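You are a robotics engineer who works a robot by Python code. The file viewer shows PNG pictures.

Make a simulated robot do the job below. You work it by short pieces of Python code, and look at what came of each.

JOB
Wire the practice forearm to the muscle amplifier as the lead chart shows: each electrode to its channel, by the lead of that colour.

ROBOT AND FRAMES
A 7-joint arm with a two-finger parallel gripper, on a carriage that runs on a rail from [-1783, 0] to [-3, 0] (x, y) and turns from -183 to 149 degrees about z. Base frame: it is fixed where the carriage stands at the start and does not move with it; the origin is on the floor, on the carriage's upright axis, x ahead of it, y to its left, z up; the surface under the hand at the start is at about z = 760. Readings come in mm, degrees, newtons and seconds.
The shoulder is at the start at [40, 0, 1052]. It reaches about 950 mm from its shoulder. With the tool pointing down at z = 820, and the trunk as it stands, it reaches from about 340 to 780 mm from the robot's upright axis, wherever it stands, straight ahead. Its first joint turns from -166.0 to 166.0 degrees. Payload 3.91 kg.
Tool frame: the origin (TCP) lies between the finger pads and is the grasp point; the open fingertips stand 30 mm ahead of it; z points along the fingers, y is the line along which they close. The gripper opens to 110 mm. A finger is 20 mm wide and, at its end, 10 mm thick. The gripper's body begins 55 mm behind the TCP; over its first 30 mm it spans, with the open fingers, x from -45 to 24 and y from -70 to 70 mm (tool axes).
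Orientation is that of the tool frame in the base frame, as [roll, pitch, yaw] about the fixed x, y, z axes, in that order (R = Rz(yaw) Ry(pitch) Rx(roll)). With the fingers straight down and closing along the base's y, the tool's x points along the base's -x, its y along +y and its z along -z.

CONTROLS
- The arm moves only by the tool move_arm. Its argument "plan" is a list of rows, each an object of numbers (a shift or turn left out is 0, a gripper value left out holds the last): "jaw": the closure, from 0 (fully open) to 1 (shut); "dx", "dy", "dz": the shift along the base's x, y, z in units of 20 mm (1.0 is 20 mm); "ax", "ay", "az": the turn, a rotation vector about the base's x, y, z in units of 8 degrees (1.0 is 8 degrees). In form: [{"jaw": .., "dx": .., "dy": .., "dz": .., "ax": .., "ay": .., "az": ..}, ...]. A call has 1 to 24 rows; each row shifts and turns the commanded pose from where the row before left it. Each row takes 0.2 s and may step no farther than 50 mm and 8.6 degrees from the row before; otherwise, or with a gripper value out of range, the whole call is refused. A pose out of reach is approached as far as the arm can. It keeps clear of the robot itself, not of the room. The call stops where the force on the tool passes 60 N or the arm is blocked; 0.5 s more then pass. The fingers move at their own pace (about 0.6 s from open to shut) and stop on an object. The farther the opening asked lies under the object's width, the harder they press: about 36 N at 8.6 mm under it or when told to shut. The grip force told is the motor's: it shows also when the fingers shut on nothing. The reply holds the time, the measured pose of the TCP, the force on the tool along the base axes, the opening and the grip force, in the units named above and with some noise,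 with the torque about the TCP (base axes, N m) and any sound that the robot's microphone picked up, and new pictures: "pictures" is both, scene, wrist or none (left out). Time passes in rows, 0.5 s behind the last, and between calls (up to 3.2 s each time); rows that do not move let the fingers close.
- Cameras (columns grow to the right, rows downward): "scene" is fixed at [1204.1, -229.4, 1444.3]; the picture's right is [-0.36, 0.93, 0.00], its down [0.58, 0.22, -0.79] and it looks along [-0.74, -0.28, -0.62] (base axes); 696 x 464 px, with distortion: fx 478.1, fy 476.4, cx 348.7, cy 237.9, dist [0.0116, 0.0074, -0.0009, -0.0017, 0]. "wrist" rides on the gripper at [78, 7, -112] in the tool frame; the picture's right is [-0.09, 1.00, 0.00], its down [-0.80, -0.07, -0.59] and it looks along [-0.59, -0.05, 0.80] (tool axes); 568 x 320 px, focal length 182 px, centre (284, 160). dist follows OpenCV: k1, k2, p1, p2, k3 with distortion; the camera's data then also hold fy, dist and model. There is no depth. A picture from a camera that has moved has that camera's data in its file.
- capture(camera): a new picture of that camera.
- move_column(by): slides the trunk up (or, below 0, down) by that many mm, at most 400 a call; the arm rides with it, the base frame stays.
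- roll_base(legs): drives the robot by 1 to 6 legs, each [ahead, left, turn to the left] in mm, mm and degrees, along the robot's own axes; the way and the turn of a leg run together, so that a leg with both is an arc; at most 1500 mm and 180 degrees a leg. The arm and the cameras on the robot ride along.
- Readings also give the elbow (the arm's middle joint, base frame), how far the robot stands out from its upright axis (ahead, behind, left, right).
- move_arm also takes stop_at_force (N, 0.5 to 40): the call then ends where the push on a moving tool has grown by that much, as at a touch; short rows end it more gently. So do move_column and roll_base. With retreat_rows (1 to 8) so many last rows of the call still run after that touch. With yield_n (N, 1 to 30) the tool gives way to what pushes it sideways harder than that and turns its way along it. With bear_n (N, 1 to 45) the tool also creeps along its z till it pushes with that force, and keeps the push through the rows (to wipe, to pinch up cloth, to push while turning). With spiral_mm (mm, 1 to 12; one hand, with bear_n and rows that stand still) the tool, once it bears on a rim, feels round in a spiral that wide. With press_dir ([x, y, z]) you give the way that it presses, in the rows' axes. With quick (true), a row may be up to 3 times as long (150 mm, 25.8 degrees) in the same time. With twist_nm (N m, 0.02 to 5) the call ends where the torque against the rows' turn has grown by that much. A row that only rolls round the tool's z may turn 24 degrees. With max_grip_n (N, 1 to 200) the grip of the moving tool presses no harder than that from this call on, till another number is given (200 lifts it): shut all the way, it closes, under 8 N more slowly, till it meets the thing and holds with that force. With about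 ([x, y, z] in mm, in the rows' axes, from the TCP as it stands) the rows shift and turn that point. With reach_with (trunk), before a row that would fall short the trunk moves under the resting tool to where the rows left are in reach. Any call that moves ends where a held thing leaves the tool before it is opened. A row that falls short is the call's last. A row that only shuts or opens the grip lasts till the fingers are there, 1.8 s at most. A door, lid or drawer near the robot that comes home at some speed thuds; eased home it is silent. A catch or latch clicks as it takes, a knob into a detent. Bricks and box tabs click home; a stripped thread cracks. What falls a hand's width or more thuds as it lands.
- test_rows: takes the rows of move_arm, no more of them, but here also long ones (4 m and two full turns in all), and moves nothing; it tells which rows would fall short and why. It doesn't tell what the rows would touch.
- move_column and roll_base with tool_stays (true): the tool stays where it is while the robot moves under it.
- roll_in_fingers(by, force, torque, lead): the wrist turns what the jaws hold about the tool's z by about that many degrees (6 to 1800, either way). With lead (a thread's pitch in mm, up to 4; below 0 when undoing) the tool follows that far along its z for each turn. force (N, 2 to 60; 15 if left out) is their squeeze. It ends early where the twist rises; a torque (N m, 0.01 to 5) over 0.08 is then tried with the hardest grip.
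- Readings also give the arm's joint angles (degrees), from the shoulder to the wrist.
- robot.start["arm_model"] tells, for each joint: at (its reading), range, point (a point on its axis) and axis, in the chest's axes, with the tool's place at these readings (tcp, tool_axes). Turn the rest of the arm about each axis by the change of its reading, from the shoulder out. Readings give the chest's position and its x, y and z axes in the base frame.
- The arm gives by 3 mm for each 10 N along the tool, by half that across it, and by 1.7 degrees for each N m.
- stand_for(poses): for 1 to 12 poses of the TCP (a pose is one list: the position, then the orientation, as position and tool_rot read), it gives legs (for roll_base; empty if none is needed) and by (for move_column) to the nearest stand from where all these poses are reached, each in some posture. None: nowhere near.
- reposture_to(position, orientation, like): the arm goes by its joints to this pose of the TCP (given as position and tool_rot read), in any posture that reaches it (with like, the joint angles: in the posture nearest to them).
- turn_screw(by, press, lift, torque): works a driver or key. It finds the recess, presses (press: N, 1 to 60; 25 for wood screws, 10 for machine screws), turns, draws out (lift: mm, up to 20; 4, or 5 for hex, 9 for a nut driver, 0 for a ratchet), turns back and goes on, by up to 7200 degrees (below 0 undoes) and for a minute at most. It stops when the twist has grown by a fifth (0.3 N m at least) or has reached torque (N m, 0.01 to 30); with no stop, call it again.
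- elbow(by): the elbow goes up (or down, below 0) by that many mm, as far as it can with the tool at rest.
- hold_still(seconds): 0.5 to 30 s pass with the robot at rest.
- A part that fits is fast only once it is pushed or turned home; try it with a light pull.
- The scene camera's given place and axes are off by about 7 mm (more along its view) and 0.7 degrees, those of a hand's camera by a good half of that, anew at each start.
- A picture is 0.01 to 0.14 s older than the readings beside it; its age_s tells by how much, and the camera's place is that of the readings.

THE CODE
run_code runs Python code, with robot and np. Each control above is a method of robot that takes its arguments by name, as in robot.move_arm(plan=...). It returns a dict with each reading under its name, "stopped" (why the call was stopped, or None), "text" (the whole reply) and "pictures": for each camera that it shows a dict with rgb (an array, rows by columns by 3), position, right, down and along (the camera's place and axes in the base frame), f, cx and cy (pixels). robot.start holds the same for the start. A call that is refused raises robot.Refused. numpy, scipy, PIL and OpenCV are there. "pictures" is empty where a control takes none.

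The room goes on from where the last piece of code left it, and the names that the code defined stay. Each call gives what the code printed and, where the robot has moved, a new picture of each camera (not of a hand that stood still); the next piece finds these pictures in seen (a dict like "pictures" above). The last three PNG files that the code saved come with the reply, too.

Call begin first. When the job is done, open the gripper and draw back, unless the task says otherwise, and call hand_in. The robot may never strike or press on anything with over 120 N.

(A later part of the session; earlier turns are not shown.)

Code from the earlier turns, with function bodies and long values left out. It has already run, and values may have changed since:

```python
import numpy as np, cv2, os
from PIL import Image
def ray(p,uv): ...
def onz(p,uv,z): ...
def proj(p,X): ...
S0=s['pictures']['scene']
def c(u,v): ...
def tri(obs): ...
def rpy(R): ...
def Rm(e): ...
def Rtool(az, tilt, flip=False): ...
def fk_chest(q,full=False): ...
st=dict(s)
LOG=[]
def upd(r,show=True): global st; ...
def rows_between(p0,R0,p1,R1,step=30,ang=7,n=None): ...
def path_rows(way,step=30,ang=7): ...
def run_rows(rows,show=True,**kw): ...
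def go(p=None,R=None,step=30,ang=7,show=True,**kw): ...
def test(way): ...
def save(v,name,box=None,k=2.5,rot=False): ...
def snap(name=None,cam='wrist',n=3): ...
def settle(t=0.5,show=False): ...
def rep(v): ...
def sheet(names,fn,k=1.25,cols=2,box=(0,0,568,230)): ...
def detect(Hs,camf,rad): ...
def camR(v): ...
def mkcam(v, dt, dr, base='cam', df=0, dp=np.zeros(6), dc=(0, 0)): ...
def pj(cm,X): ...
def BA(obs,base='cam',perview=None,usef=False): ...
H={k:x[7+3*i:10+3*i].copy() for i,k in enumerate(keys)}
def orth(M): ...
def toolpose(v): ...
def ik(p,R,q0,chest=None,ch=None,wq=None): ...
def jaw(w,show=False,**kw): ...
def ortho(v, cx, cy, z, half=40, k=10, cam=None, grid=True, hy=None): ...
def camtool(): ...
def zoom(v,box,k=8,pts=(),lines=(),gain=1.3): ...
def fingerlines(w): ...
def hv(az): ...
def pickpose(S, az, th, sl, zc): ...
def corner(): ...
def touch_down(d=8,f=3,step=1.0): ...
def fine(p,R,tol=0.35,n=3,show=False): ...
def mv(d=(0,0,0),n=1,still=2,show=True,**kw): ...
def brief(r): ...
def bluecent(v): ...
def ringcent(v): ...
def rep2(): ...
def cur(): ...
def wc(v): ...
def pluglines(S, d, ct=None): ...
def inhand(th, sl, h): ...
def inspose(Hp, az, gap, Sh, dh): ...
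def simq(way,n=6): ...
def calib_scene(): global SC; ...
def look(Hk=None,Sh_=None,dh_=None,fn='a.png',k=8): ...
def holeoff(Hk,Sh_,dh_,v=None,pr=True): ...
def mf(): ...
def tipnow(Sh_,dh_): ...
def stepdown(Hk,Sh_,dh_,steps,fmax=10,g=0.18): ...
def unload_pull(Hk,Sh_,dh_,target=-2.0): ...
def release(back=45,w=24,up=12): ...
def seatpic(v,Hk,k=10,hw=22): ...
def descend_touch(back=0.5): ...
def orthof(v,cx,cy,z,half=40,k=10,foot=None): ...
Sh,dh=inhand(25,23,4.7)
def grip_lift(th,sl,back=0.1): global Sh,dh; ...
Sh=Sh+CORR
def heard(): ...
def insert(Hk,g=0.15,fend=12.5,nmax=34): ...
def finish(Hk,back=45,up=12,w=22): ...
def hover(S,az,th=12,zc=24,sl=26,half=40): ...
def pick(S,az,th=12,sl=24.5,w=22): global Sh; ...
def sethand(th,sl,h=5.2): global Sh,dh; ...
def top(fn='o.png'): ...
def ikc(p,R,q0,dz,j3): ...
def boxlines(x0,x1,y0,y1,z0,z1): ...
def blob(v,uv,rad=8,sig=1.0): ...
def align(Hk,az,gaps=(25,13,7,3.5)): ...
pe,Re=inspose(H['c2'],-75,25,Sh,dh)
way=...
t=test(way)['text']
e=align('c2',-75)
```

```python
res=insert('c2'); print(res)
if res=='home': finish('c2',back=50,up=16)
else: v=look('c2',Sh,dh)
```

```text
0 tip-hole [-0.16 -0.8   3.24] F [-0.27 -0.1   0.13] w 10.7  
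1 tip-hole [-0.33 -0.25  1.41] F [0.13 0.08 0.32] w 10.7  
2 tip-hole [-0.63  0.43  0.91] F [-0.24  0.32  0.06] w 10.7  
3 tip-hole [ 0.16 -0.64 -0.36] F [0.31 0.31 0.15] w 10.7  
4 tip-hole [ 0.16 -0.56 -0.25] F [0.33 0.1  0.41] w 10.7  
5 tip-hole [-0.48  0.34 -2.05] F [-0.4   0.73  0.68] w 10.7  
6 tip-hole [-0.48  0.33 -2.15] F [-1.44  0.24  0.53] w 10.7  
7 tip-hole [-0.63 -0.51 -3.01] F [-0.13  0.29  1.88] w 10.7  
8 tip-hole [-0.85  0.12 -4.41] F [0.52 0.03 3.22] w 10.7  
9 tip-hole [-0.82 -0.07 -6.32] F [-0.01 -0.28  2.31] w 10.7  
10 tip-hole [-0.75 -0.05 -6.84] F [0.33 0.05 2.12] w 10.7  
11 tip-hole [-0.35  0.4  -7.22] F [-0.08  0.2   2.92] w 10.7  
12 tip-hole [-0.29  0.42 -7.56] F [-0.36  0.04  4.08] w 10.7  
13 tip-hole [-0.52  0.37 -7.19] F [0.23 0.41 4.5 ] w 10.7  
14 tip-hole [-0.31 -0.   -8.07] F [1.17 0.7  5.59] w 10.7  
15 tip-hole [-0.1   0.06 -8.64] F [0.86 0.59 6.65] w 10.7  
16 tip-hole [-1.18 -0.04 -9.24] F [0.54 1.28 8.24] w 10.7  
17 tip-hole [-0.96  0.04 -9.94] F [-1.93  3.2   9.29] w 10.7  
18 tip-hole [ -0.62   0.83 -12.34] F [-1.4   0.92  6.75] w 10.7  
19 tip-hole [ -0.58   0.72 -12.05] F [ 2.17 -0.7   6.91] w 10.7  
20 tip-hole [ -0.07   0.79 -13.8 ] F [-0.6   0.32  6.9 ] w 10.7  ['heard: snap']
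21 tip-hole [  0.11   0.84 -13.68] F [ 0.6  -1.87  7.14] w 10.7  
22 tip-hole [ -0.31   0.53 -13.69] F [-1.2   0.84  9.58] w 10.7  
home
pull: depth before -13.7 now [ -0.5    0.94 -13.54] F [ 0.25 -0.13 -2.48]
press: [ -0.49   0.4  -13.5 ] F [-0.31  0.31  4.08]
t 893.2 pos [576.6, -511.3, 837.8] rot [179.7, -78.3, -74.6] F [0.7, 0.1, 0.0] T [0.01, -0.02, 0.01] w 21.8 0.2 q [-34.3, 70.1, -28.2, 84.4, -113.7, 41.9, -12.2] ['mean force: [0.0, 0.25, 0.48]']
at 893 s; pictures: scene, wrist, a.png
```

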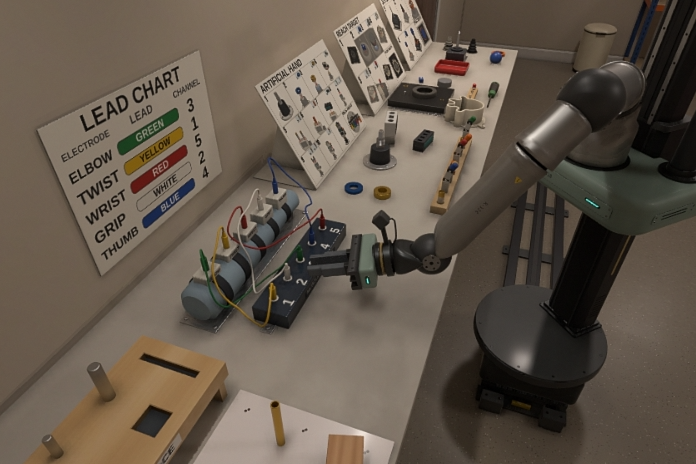

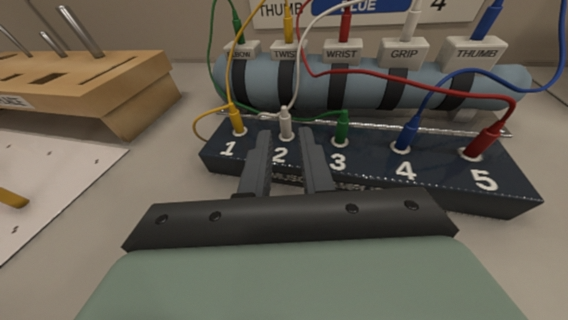

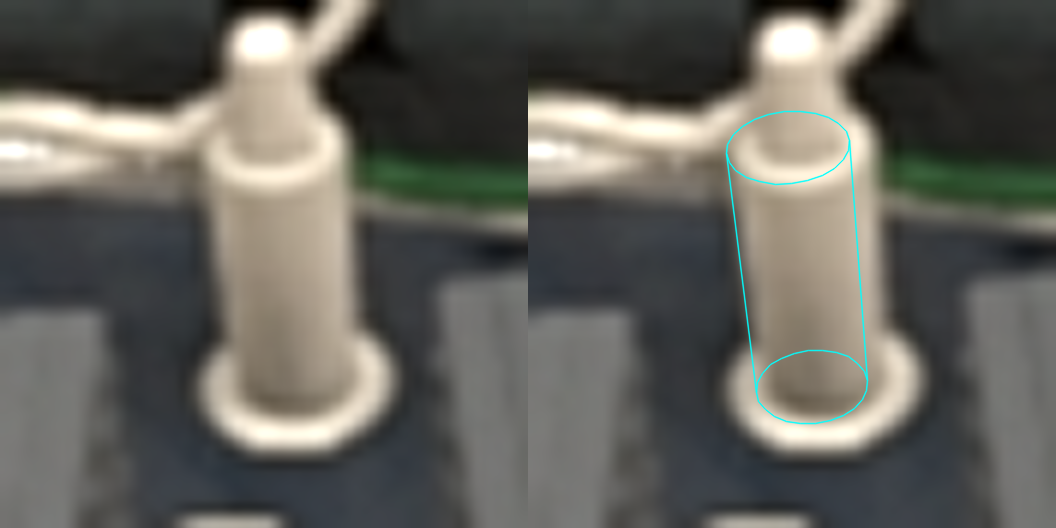

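```python
go((600,-505,850),Rtool(-85,82),step=10,ang=3); settle()
v=snap('fin1',n=8)
def crop(v,Hk,k=9,hw=15):
    cm=wc(v); u=pj(cm,H[Hk]+[0,0,12]).astype(int); x0=int(np.clip(u[0]-hw,0,568-2*hw)); y0=int(np.clip(u[1]-22,0,320-44))
    return zoom(v,(x0,y0,x0+2*hw,y0+44),k=k,gain=1.6)
a=[crop(v,k) for k in('e1','e2','e3')]; b=[crop(v,k) for k in('c1','c2','c3')]
go((450,-505,850),Rtool(-88,82),step=15,ang=3); settle()
v2=snap('fin2',n=8)
a+=[crop(v2,k) for k in('e4','e5')]; b+=[crop(v2,k) for k in('c4','c5')]
Image.fromarray(np.vstack([np.hstack(a),np.hstack(b)])).save('plugs.png')
go((520,-480,930),Rtool(-88,68),step=15,ang=4); jaw(110); settle()
v3=snap('fin3',n=6); Image.fromarray(zoom(v3,(114,0,454,200),k=4,gain=1.4)).save('over.png')
go((440,-400,1080),Rtool(-85,35),step=20,ang=5); settle(3.0,True)
sc=snap('fins',cam='scene',n=6)
Image.fromarray(np.hstack([S0['rgb'],sc['rgb']])).save('cmp.png')
print([ (l['time_s'],x) for l in LOG for x in l['text'].split('\n') if 'heard' in x])
print('max F',max(np.linalg.norm(l['ft_force']) for l in LOG))
```

```text
t 894.4 pos [601.1, -506.1, 850.5] rot [-178.8, -81.7, -86.4] F [-0.3, -0.3, 0.1] T [-0.01, -0.02, 0.01] w 21.8 0.0 q [-33.8, 73.5, -25.0, 72.0, -92.6, 50.1, -31.5] 
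t 897.5 pos [451.6, -503.3, 849.4] rot [179.1, -82.3, -86.9] F [0.7, 0.7, -0.5] T [-0.01, 0.0, 0.02] w 21.8 0.1 q [-37.0, 66.5, -31.3, 101.6, -108.8, 50.6, -4.0] 
t 899.9 pos [519.8, -478.9, 929.0] rot [179.9, -67.8, -87.9] F [0.0, -0.4, 0.0] T [0.0, 0.06, 0.03] w 21.8 0.0 q [-35.9, 51.6, -26.0, 95.6, -88.8, 39.3, -37.0] 
t 903.9 pos [440.1, -401.0, 1079.2] rot [-179.8, -35.2, -85.0] F [0.1, 0.4, -0.2] T [0.0, 0.02, 0.01] w 109.8 0.0 q [-16.7, 17.3, -4.1, 104.1, -39.7, 42.8, -101.7] 
t 906.9 pos [439.9, -401.4, 1079.1] rot [-179.8, -35.2, -85.1] F [0.8, 1.1, 0.4] T [-0.03, -0.01, 0.01] w 109.8 0.1 q [-16.7, 17.3, -4.2, 104.0, -39.7, 42.9, -101.6] ['mean force: [0.15, 0.01, -0.03]']
[(107.4, 'heard: snap'), (222.5, 'heard: snap'), (292.9, 'heard: snap'), (386.0, 'heard: snap'), (464.9, 'heard: snap'), (553.3, 'heard: snap'), (645.5, 'heard: snap'), (719.5, 'heard: snap'), (803.6, 'heard: snap'), (880.7, 'heard: snap')]
max F 11.679469166019489
at 907 s; pictures: scene, wrist, plugs.png, over.png, cmp.png
```

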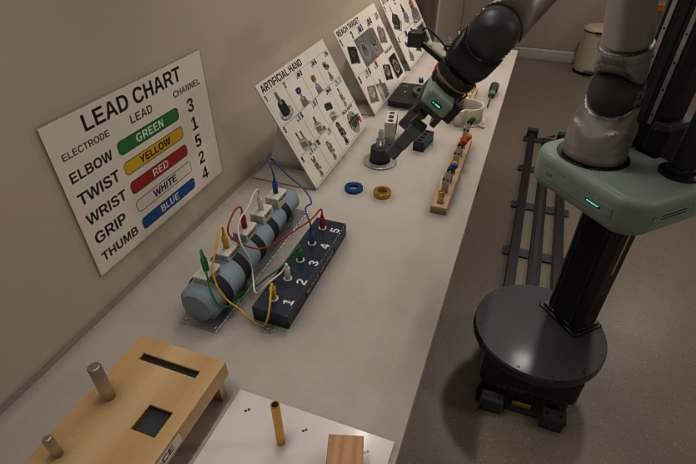

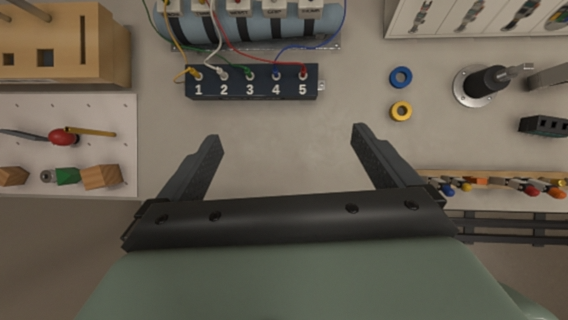

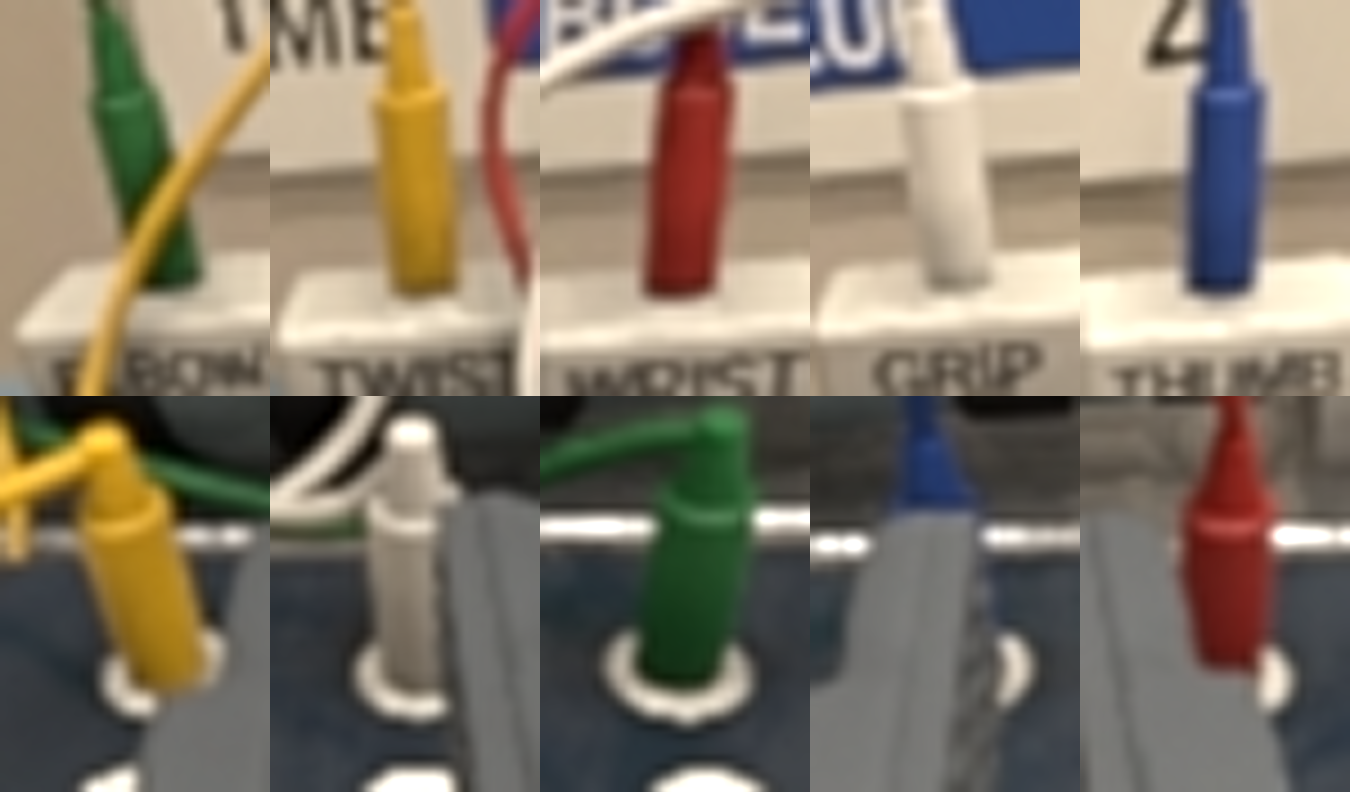

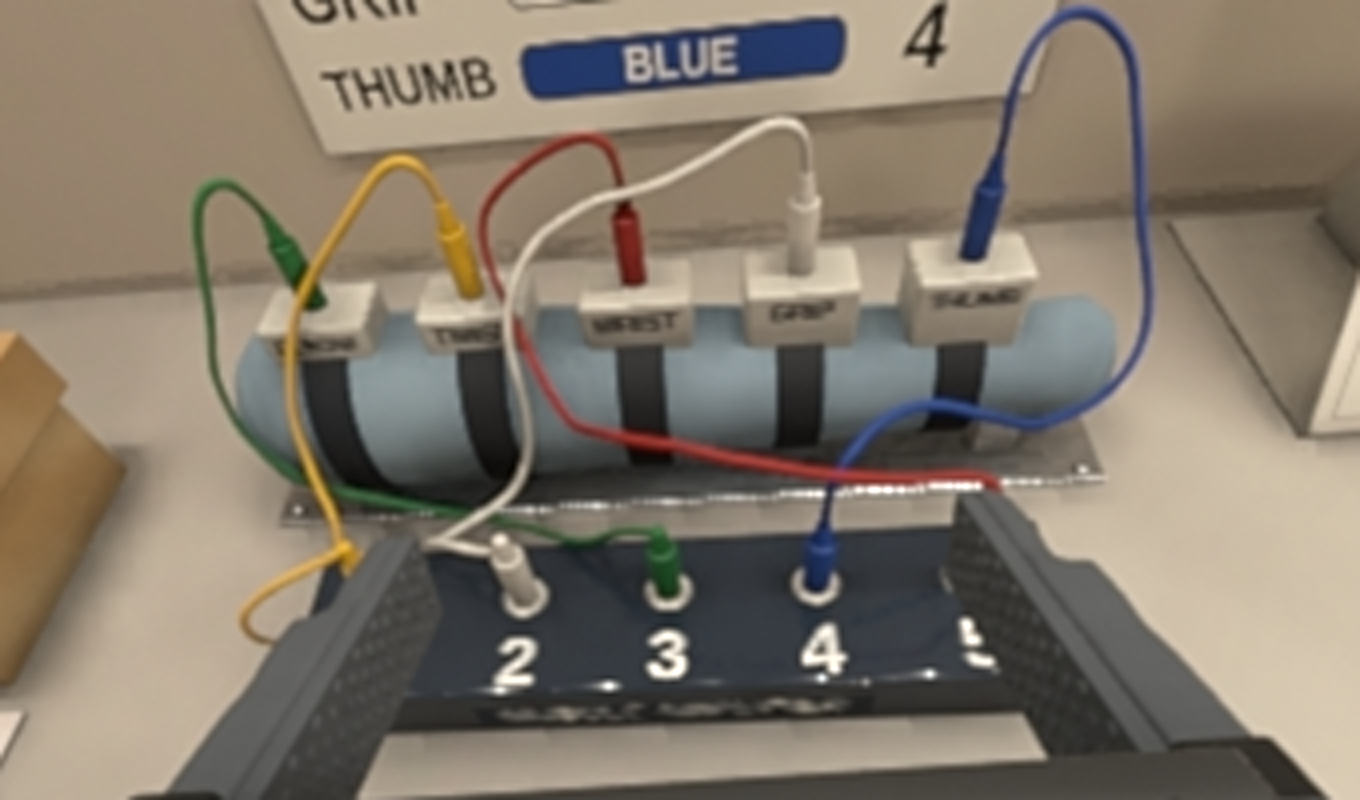

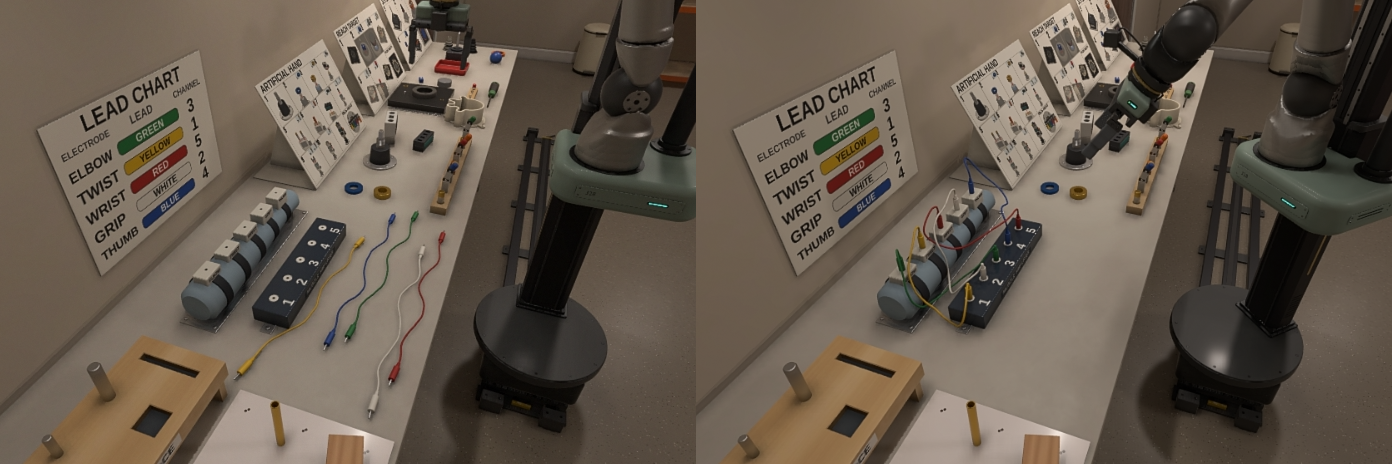

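Request:
hand_in()

```text
Handed in.
```

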